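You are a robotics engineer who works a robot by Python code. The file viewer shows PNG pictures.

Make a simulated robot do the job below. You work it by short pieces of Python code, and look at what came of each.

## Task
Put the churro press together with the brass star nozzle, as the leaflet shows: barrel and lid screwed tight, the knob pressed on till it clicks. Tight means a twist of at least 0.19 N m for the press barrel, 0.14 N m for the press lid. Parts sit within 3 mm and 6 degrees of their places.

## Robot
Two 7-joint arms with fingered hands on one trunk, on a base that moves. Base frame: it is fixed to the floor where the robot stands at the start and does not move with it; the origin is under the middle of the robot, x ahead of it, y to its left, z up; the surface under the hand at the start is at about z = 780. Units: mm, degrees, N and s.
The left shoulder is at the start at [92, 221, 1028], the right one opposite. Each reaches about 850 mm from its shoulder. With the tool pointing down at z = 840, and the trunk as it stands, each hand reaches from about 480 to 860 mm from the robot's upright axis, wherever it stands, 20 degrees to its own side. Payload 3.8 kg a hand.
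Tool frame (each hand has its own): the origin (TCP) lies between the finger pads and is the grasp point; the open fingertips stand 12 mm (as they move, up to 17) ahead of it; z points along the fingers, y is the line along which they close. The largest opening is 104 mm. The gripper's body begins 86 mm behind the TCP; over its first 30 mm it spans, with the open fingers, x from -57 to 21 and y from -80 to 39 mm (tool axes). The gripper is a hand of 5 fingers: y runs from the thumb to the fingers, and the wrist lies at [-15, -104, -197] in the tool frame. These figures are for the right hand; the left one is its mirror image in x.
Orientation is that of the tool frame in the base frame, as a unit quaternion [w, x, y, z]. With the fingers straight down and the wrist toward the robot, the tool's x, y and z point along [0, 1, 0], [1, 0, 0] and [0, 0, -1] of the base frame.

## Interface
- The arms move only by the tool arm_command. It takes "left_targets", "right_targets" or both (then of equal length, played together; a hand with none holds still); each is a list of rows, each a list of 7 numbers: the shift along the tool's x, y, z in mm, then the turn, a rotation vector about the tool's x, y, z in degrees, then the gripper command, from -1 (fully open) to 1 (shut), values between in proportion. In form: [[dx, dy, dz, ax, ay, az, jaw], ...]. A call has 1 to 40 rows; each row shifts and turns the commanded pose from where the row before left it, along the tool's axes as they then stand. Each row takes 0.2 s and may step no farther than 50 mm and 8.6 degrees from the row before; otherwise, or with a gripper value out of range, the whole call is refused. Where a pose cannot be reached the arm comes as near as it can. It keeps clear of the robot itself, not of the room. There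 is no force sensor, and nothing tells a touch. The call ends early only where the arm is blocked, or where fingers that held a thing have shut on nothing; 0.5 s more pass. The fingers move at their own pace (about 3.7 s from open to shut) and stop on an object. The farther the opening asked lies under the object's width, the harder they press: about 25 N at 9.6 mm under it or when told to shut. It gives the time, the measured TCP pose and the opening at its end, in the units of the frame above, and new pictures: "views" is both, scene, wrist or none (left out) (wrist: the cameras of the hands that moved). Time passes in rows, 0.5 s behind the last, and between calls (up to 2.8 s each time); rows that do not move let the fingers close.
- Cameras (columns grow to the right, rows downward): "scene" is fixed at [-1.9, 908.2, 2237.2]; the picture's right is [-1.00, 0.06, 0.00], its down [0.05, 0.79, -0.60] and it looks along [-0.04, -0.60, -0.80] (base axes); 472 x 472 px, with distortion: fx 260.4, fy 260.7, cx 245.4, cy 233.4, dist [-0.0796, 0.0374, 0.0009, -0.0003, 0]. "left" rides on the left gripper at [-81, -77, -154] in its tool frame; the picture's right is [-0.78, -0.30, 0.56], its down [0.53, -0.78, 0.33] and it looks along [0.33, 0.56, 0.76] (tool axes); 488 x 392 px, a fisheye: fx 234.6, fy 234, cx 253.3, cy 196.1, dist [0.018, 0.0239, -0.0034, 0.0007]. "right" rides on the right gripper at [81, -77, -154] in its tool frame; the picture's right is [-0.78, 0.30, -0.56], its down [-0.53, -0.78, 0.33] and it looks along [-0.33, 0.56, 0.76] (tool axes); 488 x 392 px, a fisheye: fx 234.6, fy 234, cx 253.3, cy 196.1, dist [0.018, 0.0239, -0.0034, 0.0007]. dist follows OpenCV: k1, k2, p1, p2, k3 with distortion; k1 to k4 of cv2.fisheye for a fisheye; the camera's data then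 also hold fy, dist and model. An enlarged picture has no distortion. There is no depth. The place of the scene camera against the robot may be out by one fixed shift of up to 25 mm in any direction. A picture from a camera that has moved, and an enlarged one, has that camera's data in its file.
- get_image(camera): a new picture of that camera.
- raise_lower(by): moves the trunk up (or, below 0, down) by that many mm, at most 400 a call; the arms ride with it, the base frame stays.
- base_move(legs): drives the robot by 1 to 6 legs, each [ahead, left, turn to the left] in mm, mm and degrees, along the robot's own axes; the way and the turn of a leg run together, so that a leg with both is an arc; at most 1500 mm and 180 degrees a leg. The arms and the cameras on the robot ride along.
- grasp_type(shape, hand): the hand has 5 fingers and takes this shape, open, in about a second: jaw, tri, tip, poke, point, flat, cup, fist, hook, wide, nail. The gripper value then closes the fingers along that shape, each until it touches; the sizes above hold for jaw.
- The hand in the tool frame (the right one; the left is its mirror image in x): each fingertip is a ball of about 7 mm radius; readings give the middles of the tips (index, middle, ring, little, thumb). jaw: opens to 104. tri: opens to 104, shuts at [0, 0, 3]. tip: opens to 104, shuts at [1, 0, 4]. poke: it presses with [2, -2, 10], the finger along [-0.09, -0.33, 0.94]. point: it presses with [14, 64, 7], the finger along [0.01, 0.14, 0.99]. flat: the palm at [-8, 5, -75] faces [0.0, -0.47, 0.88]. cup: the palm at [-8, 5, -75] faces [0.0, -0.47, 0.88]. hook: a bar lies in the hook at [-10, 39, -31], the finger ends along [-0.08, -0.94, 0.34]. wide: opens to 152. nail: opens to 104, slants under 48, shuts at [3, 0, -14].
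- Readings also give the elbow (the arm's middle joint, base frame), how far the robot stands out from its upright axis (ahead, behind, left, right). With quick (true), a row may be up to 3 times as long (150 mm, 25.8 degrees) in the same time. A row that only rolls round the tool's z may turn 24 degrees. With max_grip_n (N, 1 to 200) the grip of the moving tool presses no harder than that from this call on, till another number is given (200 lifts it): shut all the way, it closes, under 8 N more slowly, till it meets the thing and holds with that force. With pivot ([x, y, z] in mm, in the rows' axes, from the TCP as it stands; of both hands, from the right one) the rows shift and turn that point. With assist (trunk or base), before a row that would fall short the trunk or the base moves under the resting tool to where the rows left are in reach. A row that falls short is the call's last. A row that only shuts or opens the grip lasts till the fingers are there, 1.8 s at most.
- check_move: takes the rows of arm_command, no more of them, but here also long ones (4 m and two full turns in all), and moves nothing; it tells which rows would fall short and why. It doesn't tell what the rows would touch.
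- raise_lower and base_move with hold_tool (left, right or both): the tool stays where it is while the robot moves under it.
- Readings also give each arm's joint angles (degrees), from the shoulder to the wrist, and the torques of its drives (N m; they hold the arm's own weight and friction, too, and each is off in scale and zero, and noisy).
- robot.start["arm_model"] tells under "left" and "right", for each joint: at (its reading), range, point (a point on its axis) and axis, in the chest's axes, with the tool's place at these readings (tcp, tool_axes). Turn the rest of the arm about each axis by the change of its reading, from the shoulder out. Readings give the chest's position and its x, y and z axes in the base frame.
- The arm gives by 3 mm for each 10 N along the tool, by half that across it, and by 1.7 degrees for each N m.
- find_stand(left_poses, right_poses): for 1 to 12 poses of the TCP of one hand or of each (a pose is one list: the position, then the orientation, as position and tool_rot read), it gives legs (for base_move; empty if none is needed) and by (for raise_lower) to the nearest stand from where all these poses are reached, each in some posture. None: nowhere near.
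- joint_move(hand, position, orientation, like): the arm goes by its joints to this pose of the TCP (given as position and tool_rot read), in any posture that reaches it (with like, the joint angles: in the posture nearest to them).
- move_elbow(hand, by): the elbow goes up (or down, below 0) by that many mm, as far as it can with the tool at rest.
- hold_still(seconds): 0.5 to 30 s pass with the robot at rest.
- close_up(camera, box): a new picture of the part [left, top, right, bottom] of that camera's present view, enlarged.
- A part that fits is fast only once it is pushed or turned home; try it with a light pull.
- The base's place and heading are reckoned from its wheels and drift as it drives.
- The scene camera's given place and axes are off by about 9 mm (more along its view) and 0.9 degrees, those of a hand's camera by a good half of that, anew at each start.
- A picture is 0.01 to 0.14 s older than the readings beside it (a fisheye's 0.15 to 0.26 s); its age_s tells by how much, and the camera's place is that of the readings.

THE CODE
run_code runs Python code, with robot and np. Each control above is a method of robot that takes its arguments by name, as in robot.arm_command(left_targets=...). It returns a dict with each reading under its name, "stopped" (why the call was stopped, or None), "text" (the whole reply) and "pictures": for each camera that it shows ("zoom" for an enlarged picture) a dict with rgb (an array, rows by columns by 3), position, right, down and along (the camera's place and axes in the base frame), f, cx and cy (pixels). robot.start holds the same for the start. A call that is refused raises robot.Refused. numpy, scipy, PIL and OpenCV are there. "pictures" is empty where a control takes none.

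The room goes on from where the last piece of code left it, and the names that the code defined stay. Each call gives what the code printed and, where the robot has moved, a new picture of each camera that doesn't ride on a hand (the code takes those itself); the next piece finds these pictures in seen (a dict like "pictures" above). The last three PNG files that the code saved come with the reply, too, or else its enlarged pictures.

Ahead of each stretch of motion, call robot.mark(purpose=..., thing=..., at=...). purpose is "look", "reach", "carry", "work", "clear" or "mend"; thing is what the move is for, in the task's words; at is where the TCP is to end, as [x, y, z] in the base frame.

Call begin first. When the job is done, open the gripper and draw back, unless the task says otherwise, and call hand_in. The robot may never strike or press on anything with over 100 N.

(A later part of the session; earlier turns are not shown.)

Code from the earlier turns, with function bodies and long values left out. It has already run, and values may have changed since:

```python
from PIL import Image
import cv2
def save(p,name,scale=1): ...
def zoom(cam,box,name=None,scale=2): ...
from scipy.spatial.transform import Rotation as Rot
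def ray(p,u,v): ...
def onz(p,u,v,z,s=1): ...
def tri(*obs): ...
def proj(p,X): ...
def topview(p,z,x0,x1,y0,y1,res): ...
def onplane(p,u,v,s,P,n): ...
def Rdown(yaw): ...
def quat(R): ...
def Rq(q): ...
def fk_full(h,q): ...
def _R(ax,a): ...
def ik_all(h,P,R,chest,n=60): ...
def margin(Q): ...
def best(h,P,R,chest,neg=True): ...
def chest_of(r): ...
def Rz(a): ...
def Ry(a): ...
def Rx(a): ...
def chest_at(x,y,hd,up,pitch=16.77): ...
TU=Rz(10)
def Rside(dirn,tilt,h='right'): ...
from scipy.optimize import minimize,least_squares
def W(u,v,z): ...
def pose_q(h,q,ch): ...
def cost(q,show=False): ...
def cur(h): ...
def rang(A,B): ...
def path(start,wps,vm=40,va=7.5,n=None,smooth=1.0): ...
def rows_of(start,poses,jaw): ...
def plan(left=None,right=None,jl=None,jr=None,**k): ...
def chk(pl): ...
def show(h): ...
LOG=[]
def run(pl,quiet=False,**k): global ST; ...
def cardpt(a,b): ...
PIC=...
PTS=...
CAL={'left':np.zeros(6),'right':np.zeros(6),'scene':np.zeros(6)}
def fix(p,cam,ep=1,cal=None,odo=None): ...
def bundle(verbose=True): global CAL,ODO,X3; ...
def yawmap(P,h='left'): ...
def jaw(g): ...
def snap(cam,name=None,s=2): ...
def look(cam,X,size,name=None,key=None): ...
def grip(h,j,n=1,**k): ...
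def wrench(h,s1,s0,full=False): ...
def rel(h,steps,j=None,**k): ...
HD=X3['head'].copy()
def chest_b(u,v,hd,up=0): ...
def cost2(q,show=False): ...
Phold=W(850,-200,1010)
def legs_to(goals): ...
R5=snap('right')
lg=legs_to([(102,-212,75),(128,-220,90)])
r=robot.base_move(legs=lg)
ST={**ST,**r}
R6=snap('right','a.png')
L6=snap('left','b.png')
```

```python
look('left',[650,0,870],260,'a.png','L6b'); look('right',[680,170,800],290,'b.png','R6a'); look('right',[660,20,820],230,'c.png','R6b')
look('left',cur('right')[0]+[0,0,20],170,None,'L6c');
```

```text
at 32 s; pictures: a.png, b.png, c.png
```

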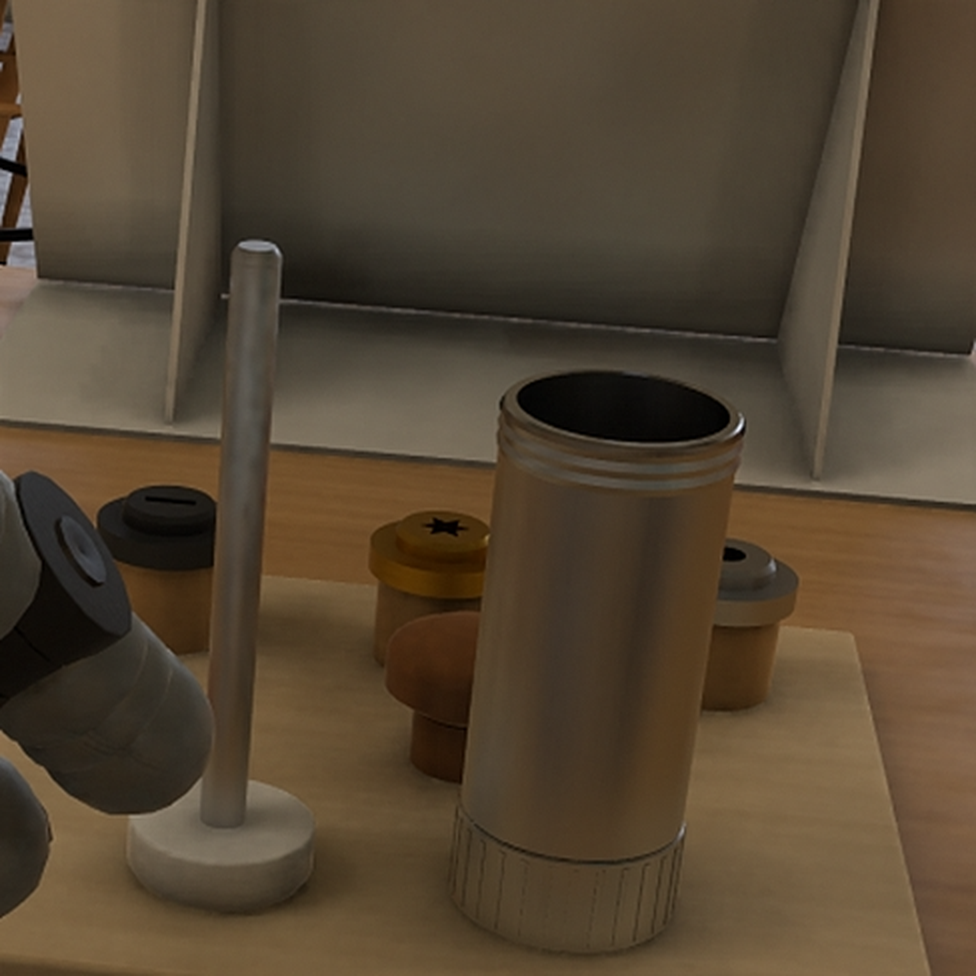

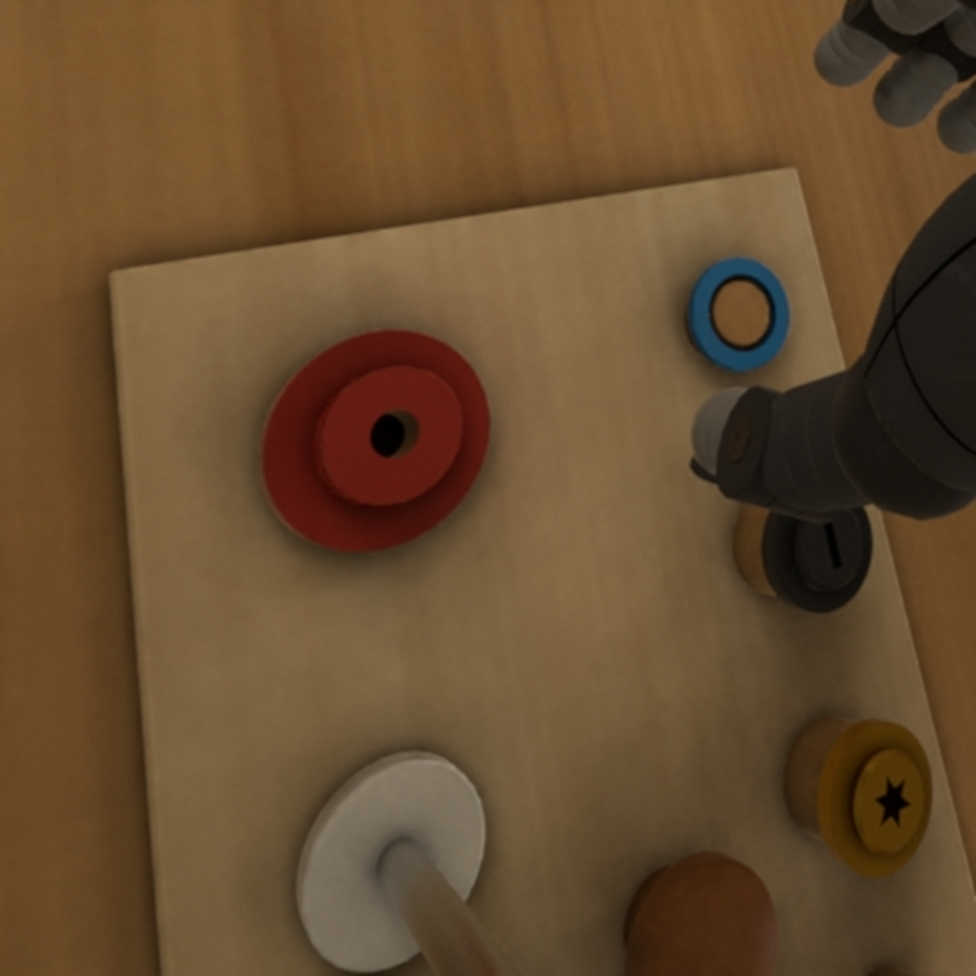

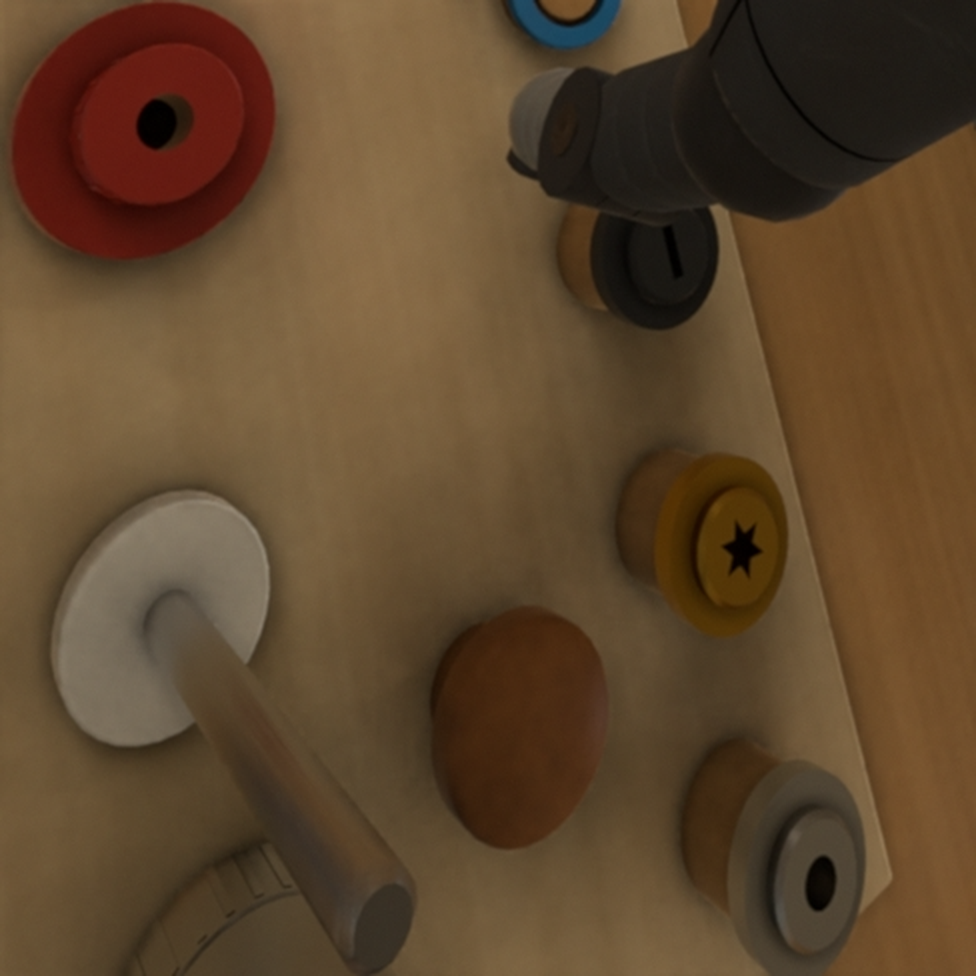

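```python
PIC['L6']=(L6,'left',2);PIC['R6']=(R6,'right',2)
for k in list(PIC):
    p,c,e=PIC[k]
    if c=='scene' or k[:2] in('L6','R6'): PIC[k]=(p,c,2)
PIC['L5a']=(PIC['L5a'][0],'left',2); PIC['R5a']=(PIC['R5a'][0],'right',2)
def add(k,**d):
    for n,uv in d.items(): PTS.setdefault(n,{})[k]=uv
add('L6b',rod=(258,246),brass=(445,526),barrel=(623,406),BFR=(853,632))
add('L6a',head=(462,531),sb=(189,678),sc=(589,735),cTR=(112,35))
add('L6',TNL=(156,409),BNR=(639,452),cNR=(655,353),cTL=(472,215))
add('R6a',BNL=(109,271),BFL=(797,167),ring=(741,313),lid=(395,433))
add('R6b',brass=(742,549),steel=(821,883),rod=(383,926),BFR=(892,879))
add('R6',TNL=(173,99),TFL=(593,187),cNR=(672,761))
add('L3a',BFR=(222,59),BNR=(725,111),BFL=(69,508),steel=(250,103),brass=(213,221),ring=(145,489),lid=(409,748),rod=(650,698))
add('R4a',head=(498,475),sb=(288,197),sc=(634,535),colFL=(270,653),colFR=(370,742),colTL=(206,733),colTR=(311,834))
add('R4b',BFR=(361,245),steel=(42,309),cNR=(641,122))
add('R3a',head=(370,412),colTL=(594,478),colTR=(641,366),colFL=(534,471),sb=(336,731))
def tipsW(s,h='right'): return np.array(s[h+'_fingertips'])@Rq(s[h+'_tool_rot']).T+s[h+'_position']
KN=[]
for k,l_ in (('R4a',{0:(553,347),1:(648,414),2:(753,457)}),('L5a',{0:(495,212),1:(540,212),2:(582,194),4:(676,261)}),('R3a',{0:(641,335),1:(689,363),2:(739,387)}),('R6a',{0:(842,58),1:(902,99)})):
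    for i,uv in l_.items(): KN.append((k,tipsW(PIC[k][0]['st'])[i],uv))
ODO=np.zeros((2,3))
def fix(p,cam=None,ep=2,cal=None,odo=None):
    cam=cam or p['cam']
    c=(cal or CAL)[cam]; Rc=np.stack([p['right'],p['down'],p['along']],1); pos=p['position']+Rc@c[:3]; Rc=Rc@Rot.from_rotvec(np.radians(c[3:6])).as_matrix()
    if ep<2:
        o=(ODO if odo is None else odo)[ep]; M=Rz(o[2]); pos=M@pos+[o[0],o[1],0]; Rc=M@Rc
    return dict(p,position=pos,right=Rc[:,0],down=Rc[:,1],along=Rc[:,2])
def look(cam,X,size,name=None,key=None):
    p=snap(cam); uv=proj(fix(p,cam),X)[0]; d=np.linalg.norm(np.array(X)-p['position']); hw=max(size/2/d*p['f'],12)
    Hh,Ww=p['rgb'].shape[:2]; c=np.clip(uv,hw,[Ww-hw,Hh-hw])
    z=zoom(cam,[max(0,int(c[0]-hw)),max(0,int(c[1]-hw)),min(Ww,int(c[0]+hw)),min(Hh,int(c[1]+hw))],name); z['st']=ST; z['cam']=cam
    if key: PIC[key]=(z,cam,2)
    return z
def dcam(p,uv): return np.stack([p['right'],p['down'],p['along']])@ray(p,uv[0]/2-.25,uv[1]/2-.25)[1]
def bundle(verbose=True):
    global CAL,ODO,X3
    names=list(PTS); x0=[tri(*[(fix(*PIC[k]),*uv,2) for k,uv in PTS[n].items()])[0] for n in names]
    ob=[]
    for i,n in enumerate(names):
        for k,uv in PTS[n].items():
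            p=PIC[k][0]; dist=np.linalg.norm(x0[i]-p['position']); ob.append((i,k,dcam(p,uv),np.sqrt(0.4**2+(dist*0.8/p['f'])**2+(dist*.001)**2)))
    ks=sorted({o[1] for o in ob}); ki=np.array([ks.index(o[1]) for o in ob]); pi=np.array([o[0] for o in ob]); DC=np.array([o[2] for o in ob]); SG=np.array([o[3] for o in ob])
    kn=[(k,X,dcam(PIC[k][0],uv)) for k,X,uv in KN]; bi=[names.index(n) for n in ('BFL','BFR','BNL','BNR')]
    def res(x,raw=False):
        cal={'left':x[:6],'right':x[6:12],'scene':x[12:18]}; X=x[24:].reshape(-1,3); F=[fix(*PIC[k],cal=cal,odo=x[18:24].reshape(2,3)) for k in ks]
        O=np.array([p['position'] for p in F]); A=np.array([[p['right'],p['down'],p['along']] for p in F])
        r=np.cross(X[pi]-O[ki],np.einsum('ni,nij->nj',DC,A[ki])); r2=[]
        for k,Xk,dc in kn:
            p=fix(PIC[k][0],PIC[k][1],cal=cal); r2.append(np.cross(Xk-p['position'],dc@[p['right'],p['down'],p['along']]))
        if raw: return np.linalg.norm(r,axis=1),np.linalg.norm(r2,axis=1)
        return np.concatenate([(r/SG[:,None]).ravel(),np.ravel(r2)/1.0,(X[bi,2]-X[bi,2].mean())/.3,x[:24]/np.array([4,4,5,.5,.5,.5]*2+[20,20,20,1,1,1]+[10,10,1]*2)])
    o=least_squares(res,np.concatenate([CAL['left'],CAL['right'],CAL['scene'],ODO.ravel(),np.ravel(x0)]),loss='soft_l1',f_scale=2); x=o.x
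    CAL={'left':x[:6],'right':x[6:12],'scene':x[12:18]};ODO=x[18:24].reshape(2,3); X3=dict(zip(names,x[24:].reshape(-1,3)))
    sd=np.sqrt(np.diag(np.linalg.inv(o.jac.T@o.jac)))
    print(CAL,ODO,'\nsd',sd[:24],'cost',o.cost,len(ob)); e,e2=res(x,True); print('tips',e2)
    for i,n in enumerate(names):
        if verbose is True or n in verbose: print(n,X3[n],{k:round(float(ee),1) for (j,k,_,_),ee in zip(ob,e) if j==i})
bundle()
```

```text
{'left': array([ 1.02,  1.65,  6.45, -0.15, -0.23, -0.27]), 'right': array([ 5.84,  1.1 , -2.97, -0.59,  0.04,  0.12]), 'scene': array([-11.21,   6.78,   5.12,   0.48,   0.93,   0.91])} [[-0.42  0.75 -0.18]
 [ 1.77  2.83 -0.49]] 
sd [0.8  0.72 0.59 0.07 0.07 0.05 0.41 0.41 0.64 0.06 0.07 0.05 6.84 7.8  5.57 0.22 0.23 0.18 0.63 1.4  0.1  0.88 1.44 0.1 ] cost 63.64633268935161 156
tips [1.34 0.42 1.12 1.54 1.97 0.48 2.69 0.55 0.92 1.46 0.55 0.67]
BFL [815.54 217.07 791.86] {'zl1': 0.5, 'zr1': 1.8, 'Z0': 0.5, 'R6a': 0.5, 'L3a': 1.5}
BFR [ 749.16 -144.98  791.9 ] {'zl1': 1.3, 'zr1': 0.3, 'L1a': 0.2, 'L2a': 0.6, 'Z0': 0.8, 'R1': 1.4, 'L6b': 0.6, 'R6b': 1.0, 'L3a': 0.2, 'R4b': 1.7}
BNL [560.24 263.64 791.87] {'zl1': 1.3, 'zr1': 1.3, 'L1a': 0.5, 'Z0': 0.8, 'R6a': 0.9}
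BNR [496.14 -98.6  791.91] {'L1a': 1.7, 'L2a': 0.4, 'R0': 2.4, 'L0': 1.3, 'L6': 1.8, 'L3a': 0.9}
brass [719.46  -3.35 836.76] {'zl1': 0.5, 'zr1': 0.5, 'L1a': 0.2, 'L2a': 0.4, 'Z0': 0.6, 'L6b': 0.3, 'R6b': 0.3, 'L3a': 0.8}
steel [704.49 -86.89 837.22] {'zl1': 0.7, 'zr1': 0.3, 'L1a': 0.6, 'L2a': 0.4, 'Z0': 0.9, 'R1': 3.8, 'R6b': 0.5, 'L3a': 0.5, 'R4b': 2.0}
ring [750.98 168.6  807.29] {'zl1': 0.1, 'zr1': 1.1, 'Z0': 1.1, 'R6a': 0.2, 'L3a': 0.6}
lid [613.41 183.54 827.93] {'zl1': 0.2, 'zr1': 0.1, 'L1a': 1.3, 'Z0': 1.5, 'R6a': 0.4, 'L3a': 1.3}
rod [581.89  70.02 959.55] {'zl1': 0.8, 'zr1': 0.3, 'L1a': 0.9, 'Z0': 0.3, 'L6b': 0.2, 'R6b': 0.4, 'L3a': 0.3}
barrel [569.72 -18.82 927.4 ] {'zl1': 0.3, 'zr1': 1.4, 'L1a': 0.6, 'L2a': 0.4, 'Z0': 1.2, 'L6b': 0.3}
head [ 880.8  -407.85  888.77] {'zr2': 0.8, 'z2': 0.8, 'z1': 0.5, 'L1b': 1.4, 'R1a': 0.6, 'R2a': 0.2, 'L6a': 0.7, 'R4a': 0.2, 'R3a': 0.6}
colTL [ 811.9  -362.25  874.18] {'zr2': 0.6, 'L1b': 1.7, 'R1a': 0.2, 'R2a': 0.9, 'z2': 3.8, 'R4a': 0.6, 'R3a': 1.6}
colTR [ 798.15 -387.77  875.76] {'zr2': 0.9, 'L1b': 0.7, 'R1a': 0.9, 'R2a': 0.4, 'z2': 1.9, 'R4a': 0.2, 'R3a': 0.6}
colFL [ 829.9  -370.56  875.3 ] {'zr2': 0.4, 'L1b': 1.4, 'R1a': 0.6, 'R2a': 0.7, 'R4a': 0.4, 'R3a': 0.4}
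colFR [ 818.24 -396.33  875.59] {'zr2': 0.4, 'L1b': 1.3, 'R1a': 0.4, 'R2a': 0.6, 'R4a': 0.7}
sb [ 985.93 -373.64  796.24] {'zr2': 1.2, 'z2': 2.1, 'L1b': 0.4, 'R2a': 0.3, 'z1': 1.0, 'L6a': 0.8, 'R4a': 1.0, 'R3a': 1.5}
sc [ 926.78 -508.15  796.46] {'zr2': 0.2, 'z2': 1.5, 'L1b': 0.6, 'R1a': 0.2, 'R2a': 0.3, 'L6a': 0.7, 'R4a': 0.2}
cNR [ 890.43 -258.24  782.14] {'z1': 1.0, 'zr2': 0.5, 'z2': 1.2, 'L1b': 0.6, 'R1a': 0.3, 'R2': 1.0, 'L2': 2.2, 'L6': 6.0, 'R6': 0.4, 'R4b': 0.6}
cNL [958.86 155.04 783.36] {'zl1': 0.4, 'zr1': 1.0, 'L1a': 0.3, 'z1': 0.8}
cTR [ 932.63 -266.01 1043.35] {'L2': 0.2, 'L1b': 0.5, 'R0': 6.9, 'z1': 1.4, 'L6a': 1.1}
cTL [ 999.95  149.14 1044.92] {'L2': 0.8, 'za': 0.3, 'zr1': 2.3, 'z1': 1.6, 'L6': 2.1}
TNL [594.92 690.75 780.33] {'L0': 2.3, 'L2': 5.0, 'ze': 3.2, 'L6': 5.0, 'R6': 0.6}
TFL [1270.9   580.3   769.27] {'L2': 1.3, 'zr1': 2.0, 'R6': 0.2}
TNR [ 343.23 -662.35  779.36] {'R0': 2.0, 'R1': 1.4, 'R2': 1.6, 'zh': 2.1}
TFR [1000.22 -774.15  785.86] {'z2': 1.1, 'L1': 3.1, 'R1': 1.5, 'R2': 0.9}
at 32 s; pictures: none, as the robot has not moved
```

```python
def FP(k): return fix(*PIC[k]) if isinstance(k,str) else fix(k)
def rect(p,O,ex,ey,xr,yr,res,grid=10,gain=1.4):
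    xs=np.arange(xr[0],xr[1],res); ys=np.arange(yr[1],yr[0],-res); A,B=np.meshgrid(xs,ys)
    P=O+np.outer(A.ravel(),ex)+np.outer(B.ravel(),ey); m=proj(p,P).astype(np.float32)
    im=cv2.remap(p['rgb'],m[:,0].reshape(A.shape),m[:,1].reshape(A.shape),cv2.INTER_CUBIC); im=np.clip(im*gain,0,255).astype(np.uint8); ov=im.copy()
    for x in range(int(np.ceil(xr[0]/grid))*grid,int(xr[1]),grid):
        c=int(round((x-xr[0])/res)); cv2.line(ov,(c,0),(c,len(ys)),(0,255,255),1); cv2.putText(im,str(x),(c+2,12),0,.4,(255,255,0));cv2.putText(ov,str(x),(c+2,12),0,.4,(255,255,0))
    for y in range(int(np.ceil(yr[0]/grid))*grid,int(yr[1]),grid):
        c=int(round((yr[1]-y)/res)); cv2.line(ov,(0,c),(len(xs),c),(0,255,255),1); cv2.putText(im,str(y),(0,c-2),0,.4,(255,255,0));cv2.putText(ov,str(y),(0,c-2),0,.4,(255,255,0))
    return cv2.addWeighted(im,.7,ov,.3,0)
def elev(k,X,w,zr,res=.15,**kw):
    p=FP(k); d=np.array([*X[:2],0])-p['position']; d[2]=0; d/=np.linalg.norm(d)
    return rect(p,np.array([*X[:2],0.]),np.cross(d,[0,0,1]),np.array([0,0,1.]),(-w,w),zr,res,**kw)
def planv(k,X,w,res=.15,**kw): return rect(FP(k),np.array(X,float),np.array([1.,0,0]),np.array([0,1.,0]),(-w,w),(-w,w),res,**kw)
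def tile(ims,name):
    h=max(i.shape[0] for i in ims); Image.fromarray(np.hstack([np.pad(i,((0,h-i.shape[0]),(0,4),(0,0))) for i in ims])).save(name)
KB=tri((FP('L3a'),341,247,2),(FP('R6b'),520,735,2),(FP('L1a'),391,329,2),(FP('L2a'),550,313,2),(FP('zl1'),530,428,2)); print(KB); KB=KB[0]
tile([elev('L6b',X3['brass'],35,(780,850),.12),elev('L6b',KB,35,(780,850),.12),elev('zr1',X3['ring'],35,(780,850),.12)],'a.png')
tile([elev('L6b',X3['barrel'],45,(775,975),.2),elev('L6b',X3['rod'],45,(775,975),.2),elev('L6a',X3['head'],45,(800,930),.15)],'b.png')
tile([elev('zr1',X3['lid'],45,(775,850),.15),planv('R6a',X3['lid'],45),planv('R6a',X3['ring'],35)],'c.png')
```

```text
(array([647.22,  -2.52, 824.38]), [0.9, 1.9, 0.7, 0.7, 1.9])
at 32 s; pictures: a.png, b.png, c.png
```

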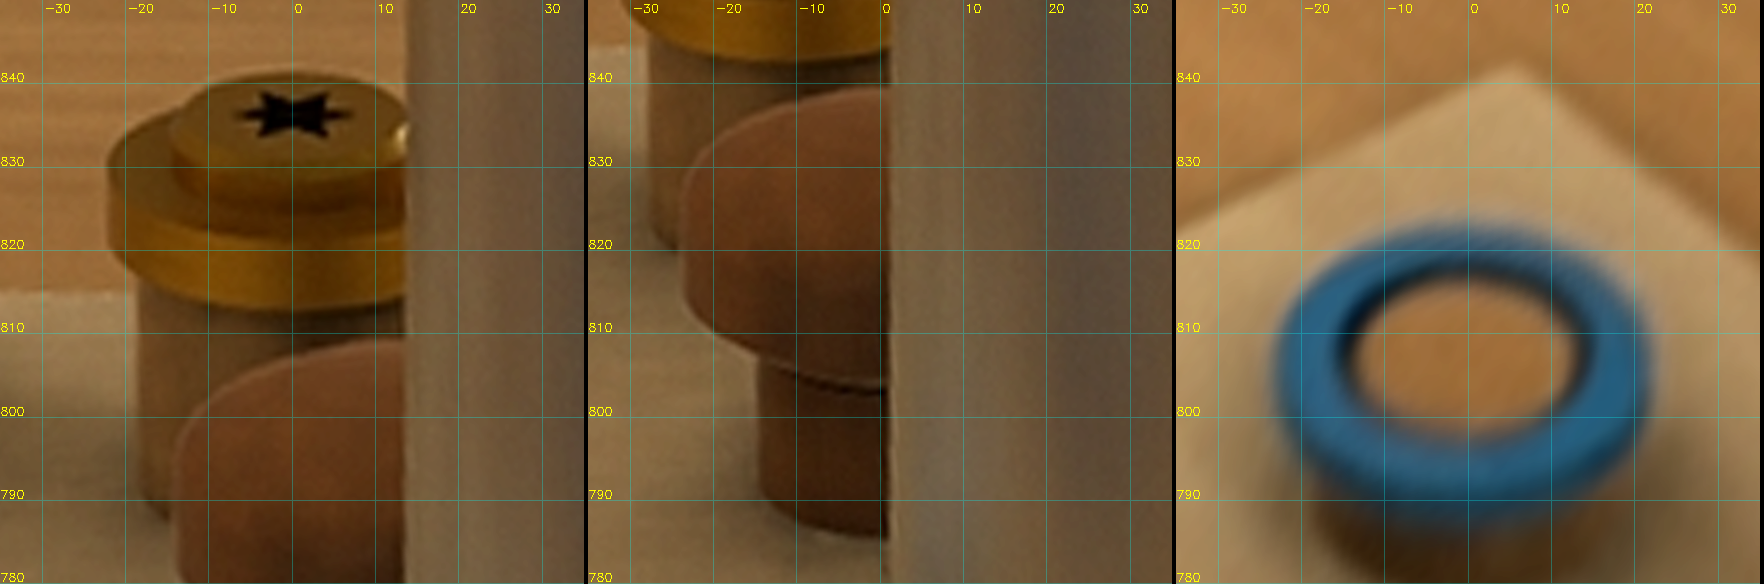

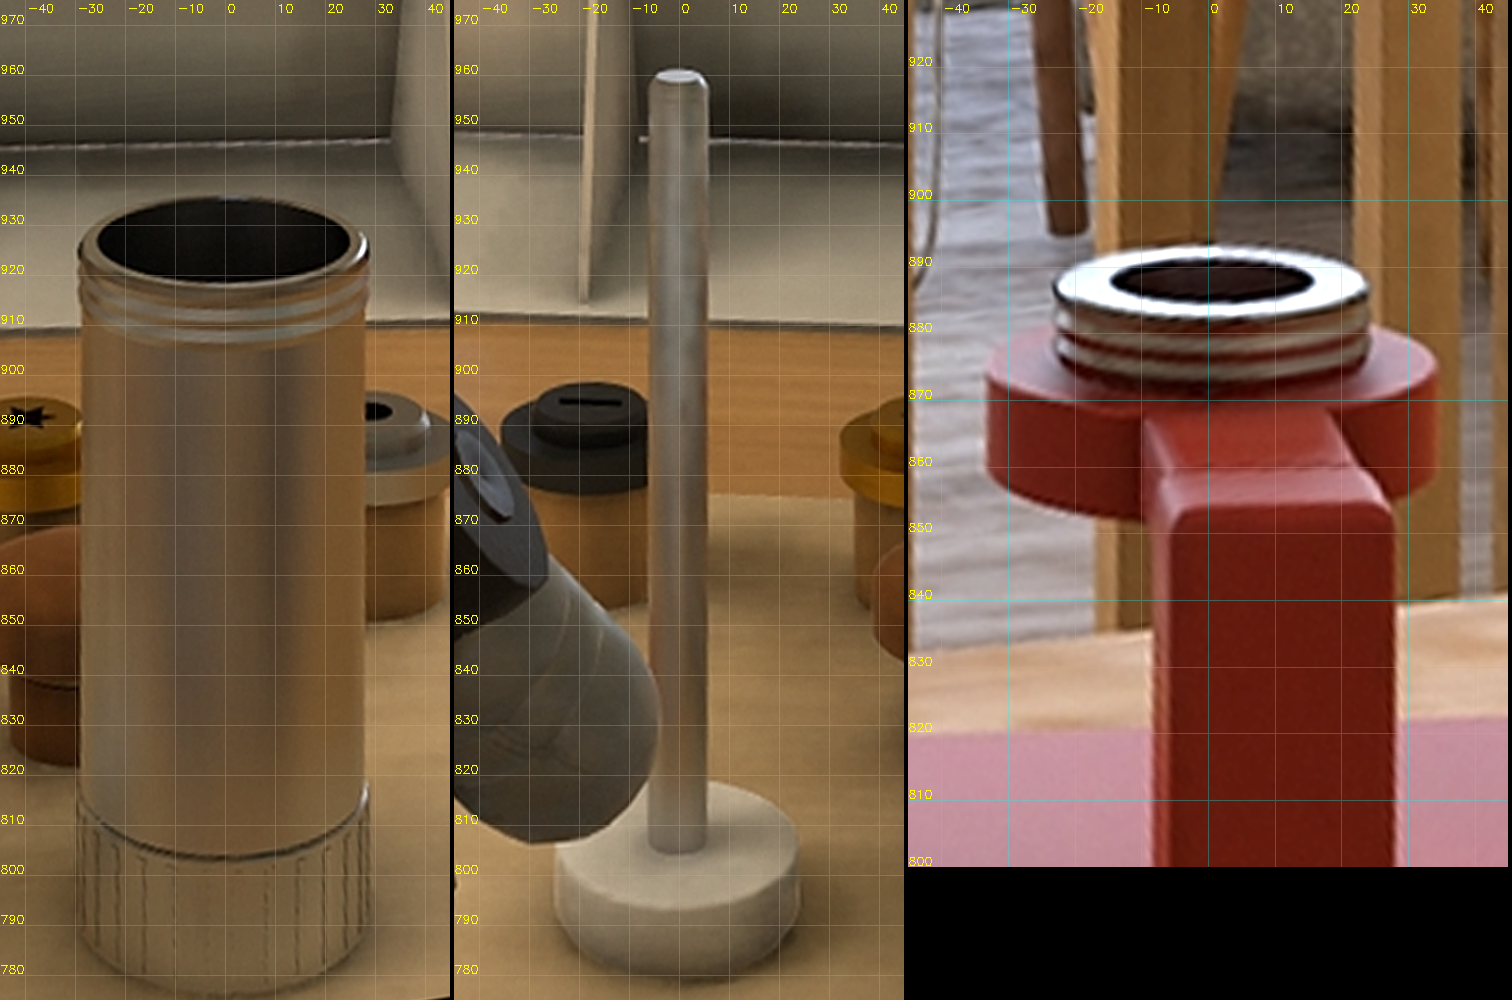

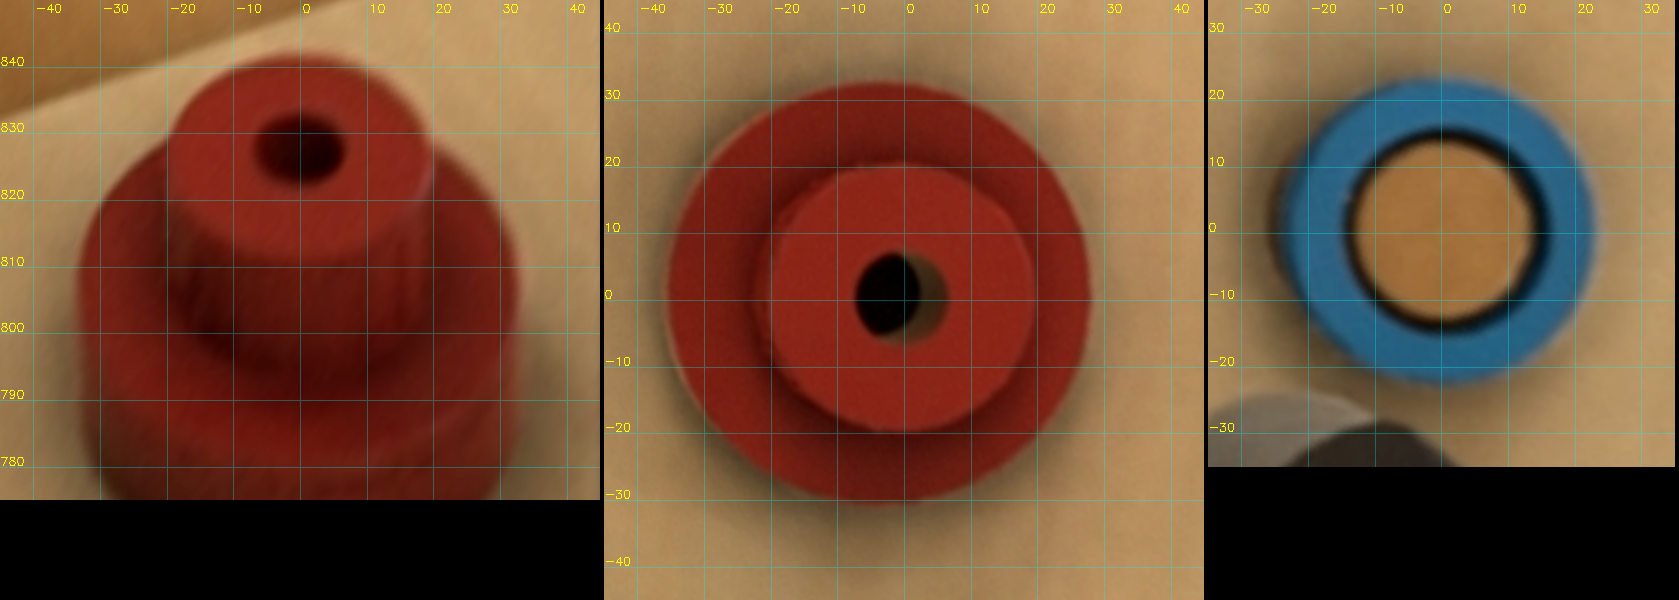

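```python
Rn=Rdown(45); OFF=np.array([-2.2,-0.4,3.5]); Pn=np.array([*X3['brass'][:2],826])-Rn@OFF
robot.mark(purpose='reach',thing='brass star nozzle',at=Pn.round().tolist())
r=robot.grasp_type(shape='tri',hand='right'); ST={**ST,**r}; show('right')
pl=plan(right=[(Pn+[0,0,130],Rn),(Pn+[0,0,32],Rn,25)],jr=jaw(62)); r=chk(pl)
if 'every row' in r['text']:
    run(pl); print(Pn+[0,0,32])
    look('right',Pn+[0,0,15],130,'a.png','R7a'); look('left',Pn+[0,0,25],150,'b.png','L7a')
    tile([planv('R7a',X3['brass'],35,.1)],'c.png')
```

```text
right P [ 662.5  193.  1009.7] z [0.002, 0.005, -1.0] yaw 41.6 gap 98.1 q [48.6, 71.5, -24.9, 98.2, 49.0, -85.8, 49.7] el [593.8, -201.0, 1102.3] 
  tq [10.87, 8.11, 8.46, 2.72, -0.52, 0.43, -0.16] tips [[8.0, 55.1, 3.6], [-8.6, 58.9, 3.4], [-26.0, -6.6, -49.7], [-35.6, -10.3, -55.2], [-0.6, -59.1, 2.5]]
{'right_targets': 11} every row is in reach
right P [719.6  -0.6 863.8] z [0.002, -0.001, -1.0] yaw 45.0 gap 62.0 q [41.1, 115.6, -69.4, 113.2, 55.1, -27.8, 68.0] el [569.8, -338.3, 1254.2] 
  tq [3.18, 10.02, 7.39, -0.97, -0.22, 0.19, -0.14] tips [[9.5, 37.3, 3.5], [-8.6, 37.6, 4.3], [-24.7, -6.8, -55.7], [-37.2, -8.0, -61.9], [0.7, -39.4, 3.6]]
{"right joints allow a turn about the tool's z of": [140.0, -10.0]}
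[718.19  -1.51 861.5 ]
at 37 s; pictures: scene, a.png, b.png, c.png
```

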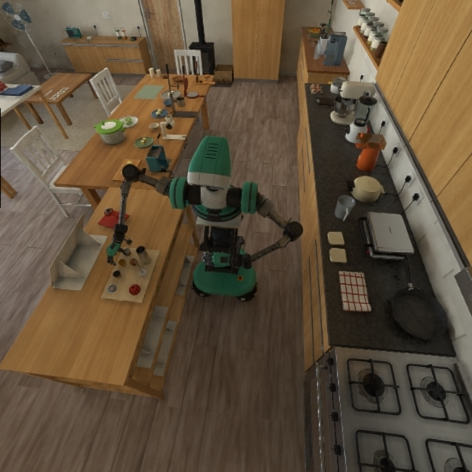

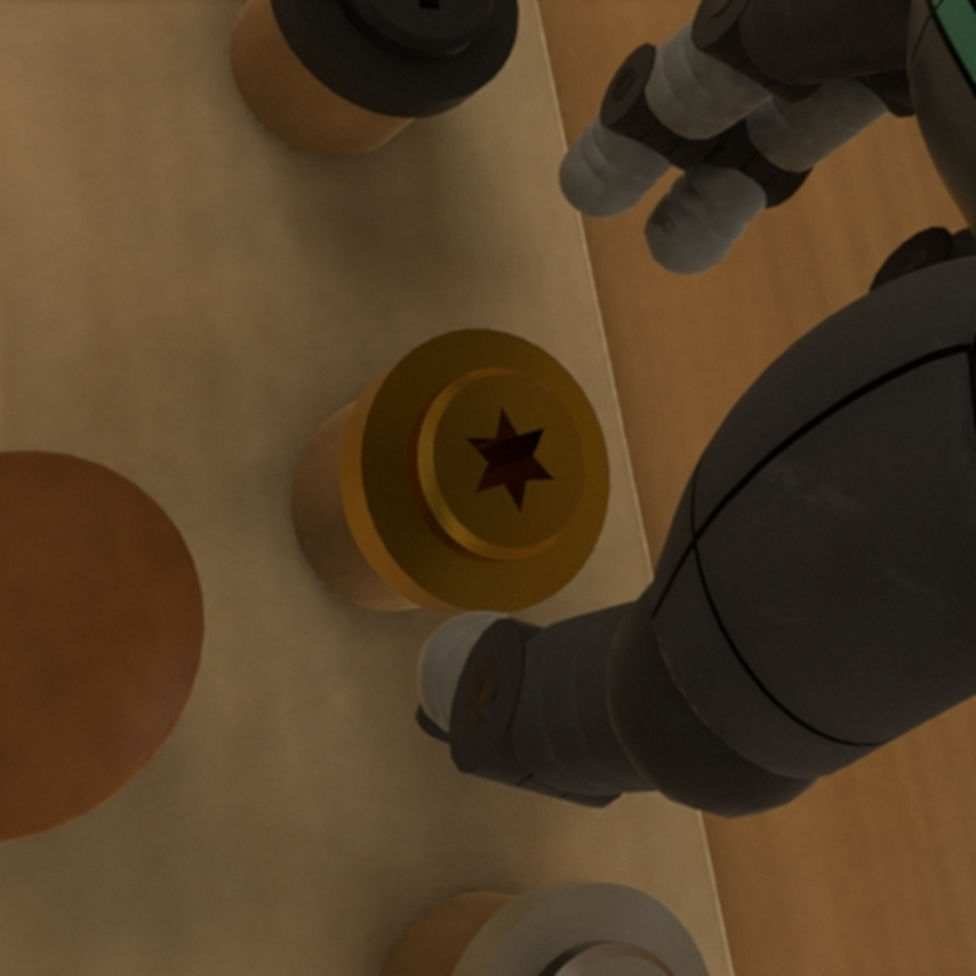

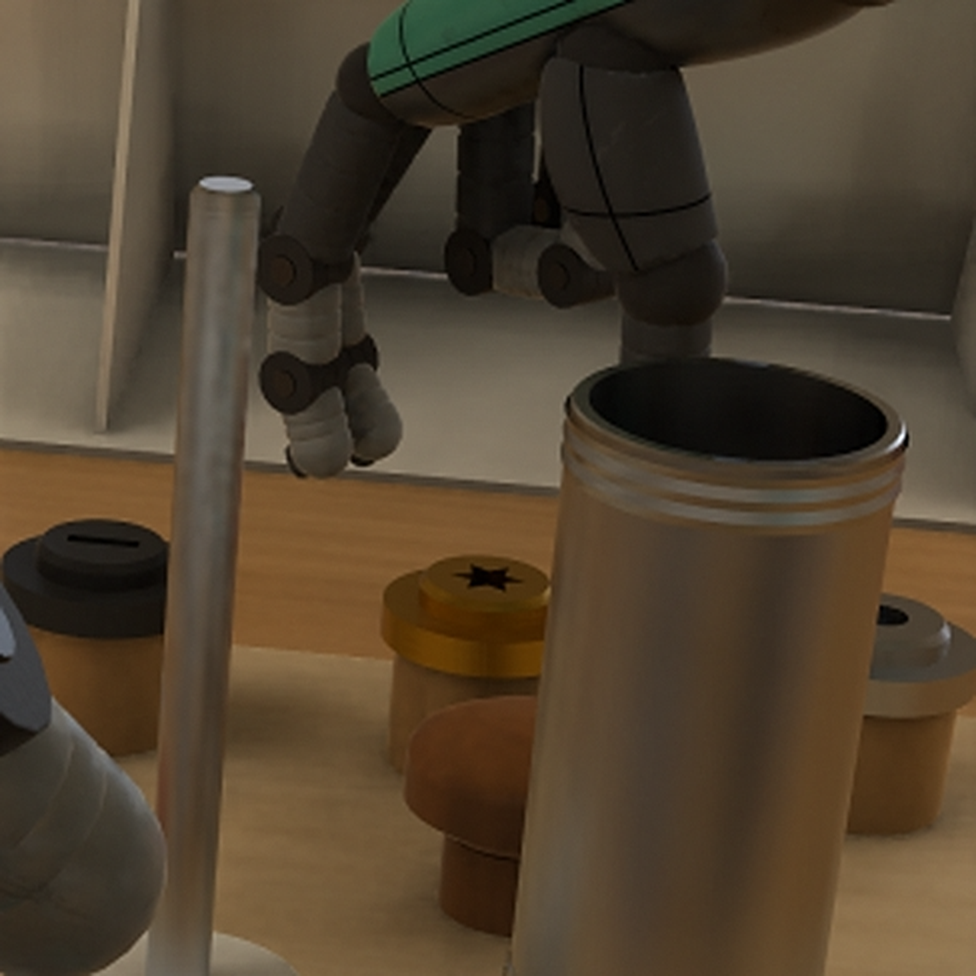

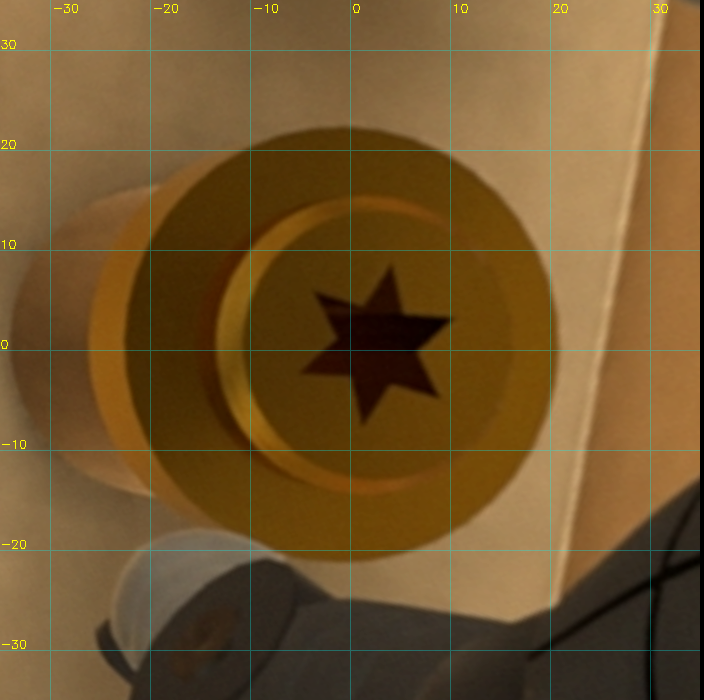

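```python
def miss(k,X,uv):
    p=FP(k); o,d=ray(p,uv[0]/2-.25,uv[1]/2-.25); v=np.array(X)-o; return o+d*(v@d)-X
T=tipsW(ST)
print('L star',miss('L7a',X3['brass'],(487,578)),'idx',miss('L7a',T[0],(319,447)),'mid',miss('L7a',T[1],(374,432)),'rod',miss('L7a',X3['rod'],(226,184)))
print('R star',miss('R7a',X3['brass'],(511,460)),'idx',miss('R7a',T[0],(600,175)),'mid',miss('R7a',T[1],(688,230)),'thumb',miss('R7a',T[4],(483,676)))
print('before: ',[miss(k,X,uv).round(1) for k,X,uv in KN])
s=ST; P,R,_=pose_q('right',s['right_joint angles'],chest_of(s)); print(P-s['right_position'])
for s in LOG: 
    P,R,_=pose_q('right',s['right_joint angles'],chest_of(s)); print(P-s['right_position'],s['chest position'],s['left_position'])
```

```text
L star [-0.14 -0.47 -0.16] idx [-0.55  0.29 -1.65] mid [-0.63 -0.65 -1.56] rod [ 0.14 -0.47  0.65]
R star [1.96 0.35 1.17] idx [0.04 0.8  0.2 ] mid [0.42 1.56 0.57] thumb [2.16 1.33 0.89]
before:  [array([-1.5, -4.8,  1.7]), array([-2.4, -3.8,  1.1]), array([-2.6, -4.3,  1.7]), array([0.8, 0.5, 1.3]), array([ 1.1,  1.3, -0.9]), array([ 0.3,  0.3, -0.1]), array([ 0.3,  0.9, -2.5]), array([-2.1, -2. ,  1.4]), array([-1.6, -2.3,  1.9]), array([-0.9, -2.3,  1.9]), array([ 0.3, -0.3,  0.2]), array([-0.4, -0.4, -0.4])]
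[-1.28  0.51  0.11]
[-1.67  0.52  1.73] [184.8, -128.6, 1170.9] [930.2, -22.1, 1127.7]
[-0.87  0.31  1.53] [184.9, -128.5, 1170.7] [718.4, 1.0, 951.5]
[-1.01  0.57  1.9 ] [184.9, -128.8, 1170.7] [718.8, 0.6, 951.8]
[-1.4   0.7   1.97] [188.3, -129.2, 1169.5] [721.8, -0.5, 950.7]
[0.31 0.33 1.09] [188.1, -128.9, 1169.5] [721.5, -0.3, 950.9]
[ 0.09  1.17 -1.06] [184.9, -128.9, 1168.9] [720.6, 1.6, 952.4]
[-1.17 -0.97 -1.28] [184.8, -128.9, 1169.0] [525.5, -169.3, 1017.4]
[-1.28  0.51  0.11] [84.8, -232.7, 1169.9] [132.4, 108.7, 1015.9]
at 37 s; pictures: none, as the robot has not moved
```

```python
OFF=np.array([0.4,-0.4,3.8]); Pn=np.array([720.6,-3.4,827.3])-Rn@OFF
robot.mark(purpose='reach',thing='brass star nozzle',at=Pn.round().tolist())
run(plan(right=[(Pn,cur('right')[1],18)],jr=jaw(55)))
grip('right',1,max_grip_n=10)
look('right',Pn,110,'a.png','R8a'); look('left',Pn+[0,0,25],150,'b.png','L8a');
```

```text
right P [718.7  -3.9 829.8] z [0.0, 0.0, -1.0] yaw 45.0 gap 55.2 q [42.2, 111.9, -74.1, 111.2, 46.6, -26.4, 74.3] el [578.2, -328.7, 1236.8] 
  tq [4.19, 10.05, 7.56, -0.61, -0.19, 0.07, -0.16] tips [[8.9, 33.8, 3.7], [-9.0, 35.5, 4.8], [-24.7, -6.8, -55.7], [-37.2, -8.0, -61.9], [0.0, -36.1, 2.8]]
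{"right joints allow a turn about the tool's z of": [140.0, -10.0]}
right P [718.8  -3.5 829.7] z [0.002, -0.001, -1.0] yaw 45.0 gap 37.6 q [42.2, 111.8, -74.0, 111.1, 46.6, -26.5, 74.2] el [575.8, -329.9, 1234.5] 
  tq [4.4, 10.58, 7.62, -0.46, -0.31, 0.19, -0.13] tips [[9.5, 24.9, 3.9], [-8.8, 25.8, 3.7], [-24.8, -7.0, -60.3], [-35.8, -7.4, -65.9], [-0.1, -27.5, 2.9]]
{"right joints allow a turn about the tool's z of": [140.0, -10.0]}
at 39 s; pictures: scene, a.png, b.png
```

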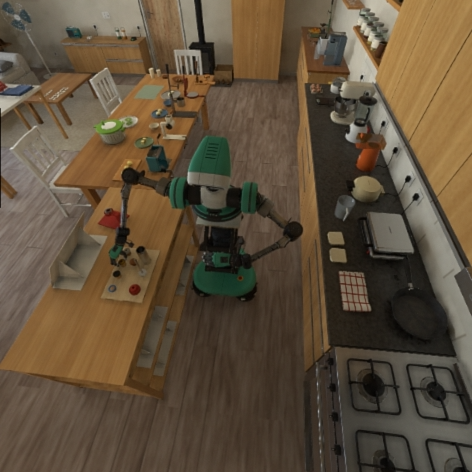

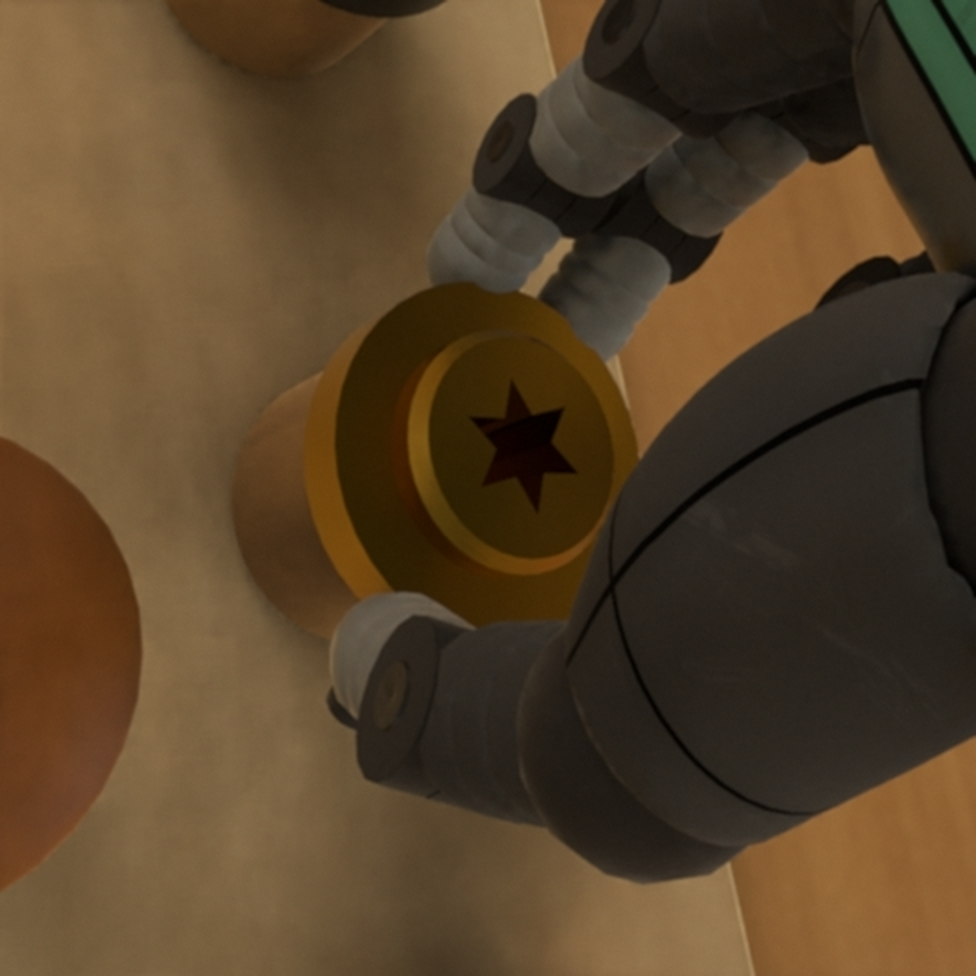

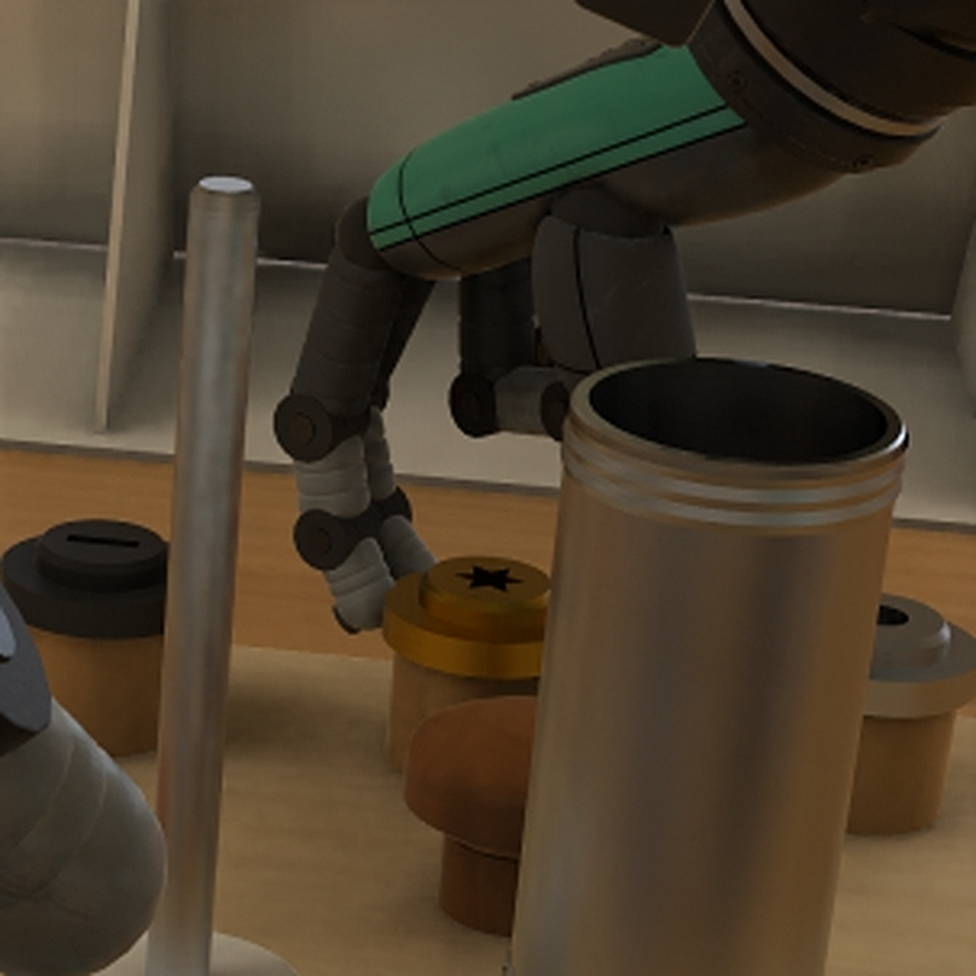

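```python
HD=X3['head'].copy(); HD[2]=888
Rs=Rdown(20); P0,R0_=cur('right'); Ps=np.array([*HD[:2],892])-Rs@OFF
print(yawmap(Ps,'right'))
pl=plan(right=[(P0+[0,0,45],R0_,15),(P0+[5,-20,110],R0_),([785,-280,960],Rdown(28)),(Ps+[0,0,65],Rs),(Ps+[0,0,36],Rs,20)]); r=chk(pl)
if 'every row' in r['text']:
    robot.mark(purpose='carry',thing='brass star nozzle',at=Ps.round().tolist())
    run(pl); print(Ps+[0,0,36])
    look('right',HD+[0,0,22],130,'a.png','R9a'); look('left',HD+[0,0,30],160,'b.png','L9a')
    tile([elev('L9a',HD,45,(860,960),.12),planv('R9a',HD,45,.12)],'c.png')
```

```text
.....+#######|####+.......
{'right_targets': 19} right hand would fall short: row 11, 12, 13 (row 11: joint 2 at its end (1 is at the shoulder); short by 13.0 mm and 1.0 degrees; another posture of the arm reaches the last pose; with assist the robot looks for a place from which the rows are in reach)
at 39 s; pictures: scene
```

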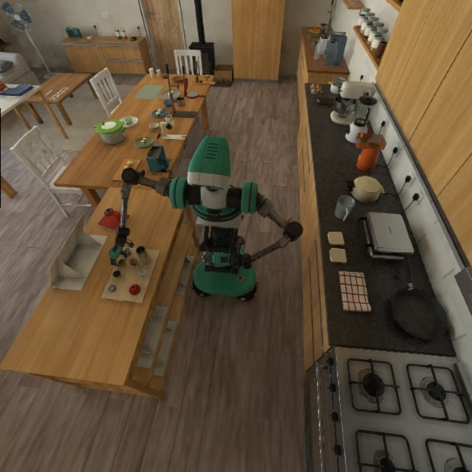

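```python
for ys in (20,-10):
  for ym in (28,5,-15):
    for xm,zm in ((800,945),(820,945),(820,910)):
        Rs=Rdown(ys); Ps=np.array([*HD[:2],892])-Rs@OFF
        pl=plan(right=[(P0+[0,0,45],R0_,15),(P0+[10,-25,85],R0_),([xm,-250,zm],Rdown(ym)),(Ps+[0,0,58],Rs),(Ps+[0,0,36],Rs,20)]); r=robot.check_move(**pl); print(ys,ym,xm,zm,r['text'].split('\n')[0][:120])
```

```text
20 28 800 945 every row is in reach
20 28 820 945 every row is in reach
20 28 820 910 every row is in reach
20 5 800 945 every row is in reach
20 5 820 945 every row is in reach
20 5 820 910 every row is in reach
20 -15 800 945 every row is in reach
20 -15 820 945 every row is in reach
20 -15 820 910 every row is in reach
-10 28 800 945 every row is in reach
-10 28 820 945 every row is in reach
-10 28 820 910 every row is in reach
-10 5 800 945 every row is in reach
-10 5 820 945 every row is in reach
-10 5 820 910 every row is in reach
-10 -15 800 945 every row is in reach
-10 -15 820 945 every row is in reach
-10 -15 820 910 every row is in reach
at 39 s; pictures: scene
```

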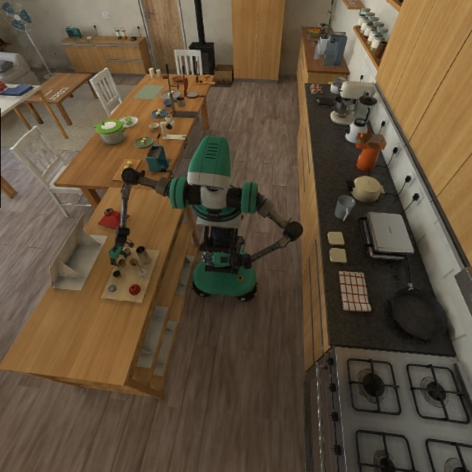

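```python
Rs=Rdown(20); Ps=np.array([*HD[:2],892])-Rs@OFF
pl=plan(right=[(P0+[0,0,45],R0_,15),(P0+[10,-25,85],R0_),([808,-250,945],Rdown(28)),(Ps+[0,0,58],Rs),(Ps+[0,0,36],Rs,20)])
robot.mark(purpose='carry',thing='brass star nozzle',at=Ps.round().tolist())
run(pl); print(Ps+[0,0,36])
look('right',HD+[0,0,22],130,'a.png','R9a'); look('left',HD+[0,0,30],160,'b.png','L9a')
tile([elev('L9a',HD,45,(860,960),.12),planv('R9a',HD,45,.12)],'c.png')
```

```text
right P [ 884.  -404.7  930.8] z [-0.002, -0.003, -1.0] yaw 20.2 gap 36.7 q [82.2, 141.1, -100.9, 74.5, 118.2, -38.3, -18.1] el [475.4, -474.7, 1209.8] 
  tq [-6.38, 4.33, 8.45, -1.66, 0.15, 0.87, -0.14] tips [[9.5, 23.8, 3.6], [-8.8, 25.8, 3.7], [-25.0, -5.1, -64.9], [-37.0, -5.2, -71.1], [-0.1, -27.5, 2.9]]
{"right joints allow a turn about the tool's z of": [140.0, -50.0]}
[ 881.31 -408.09  931.8 ]
at 44 s; pictures: scene, a.png, b.png, c.png
```

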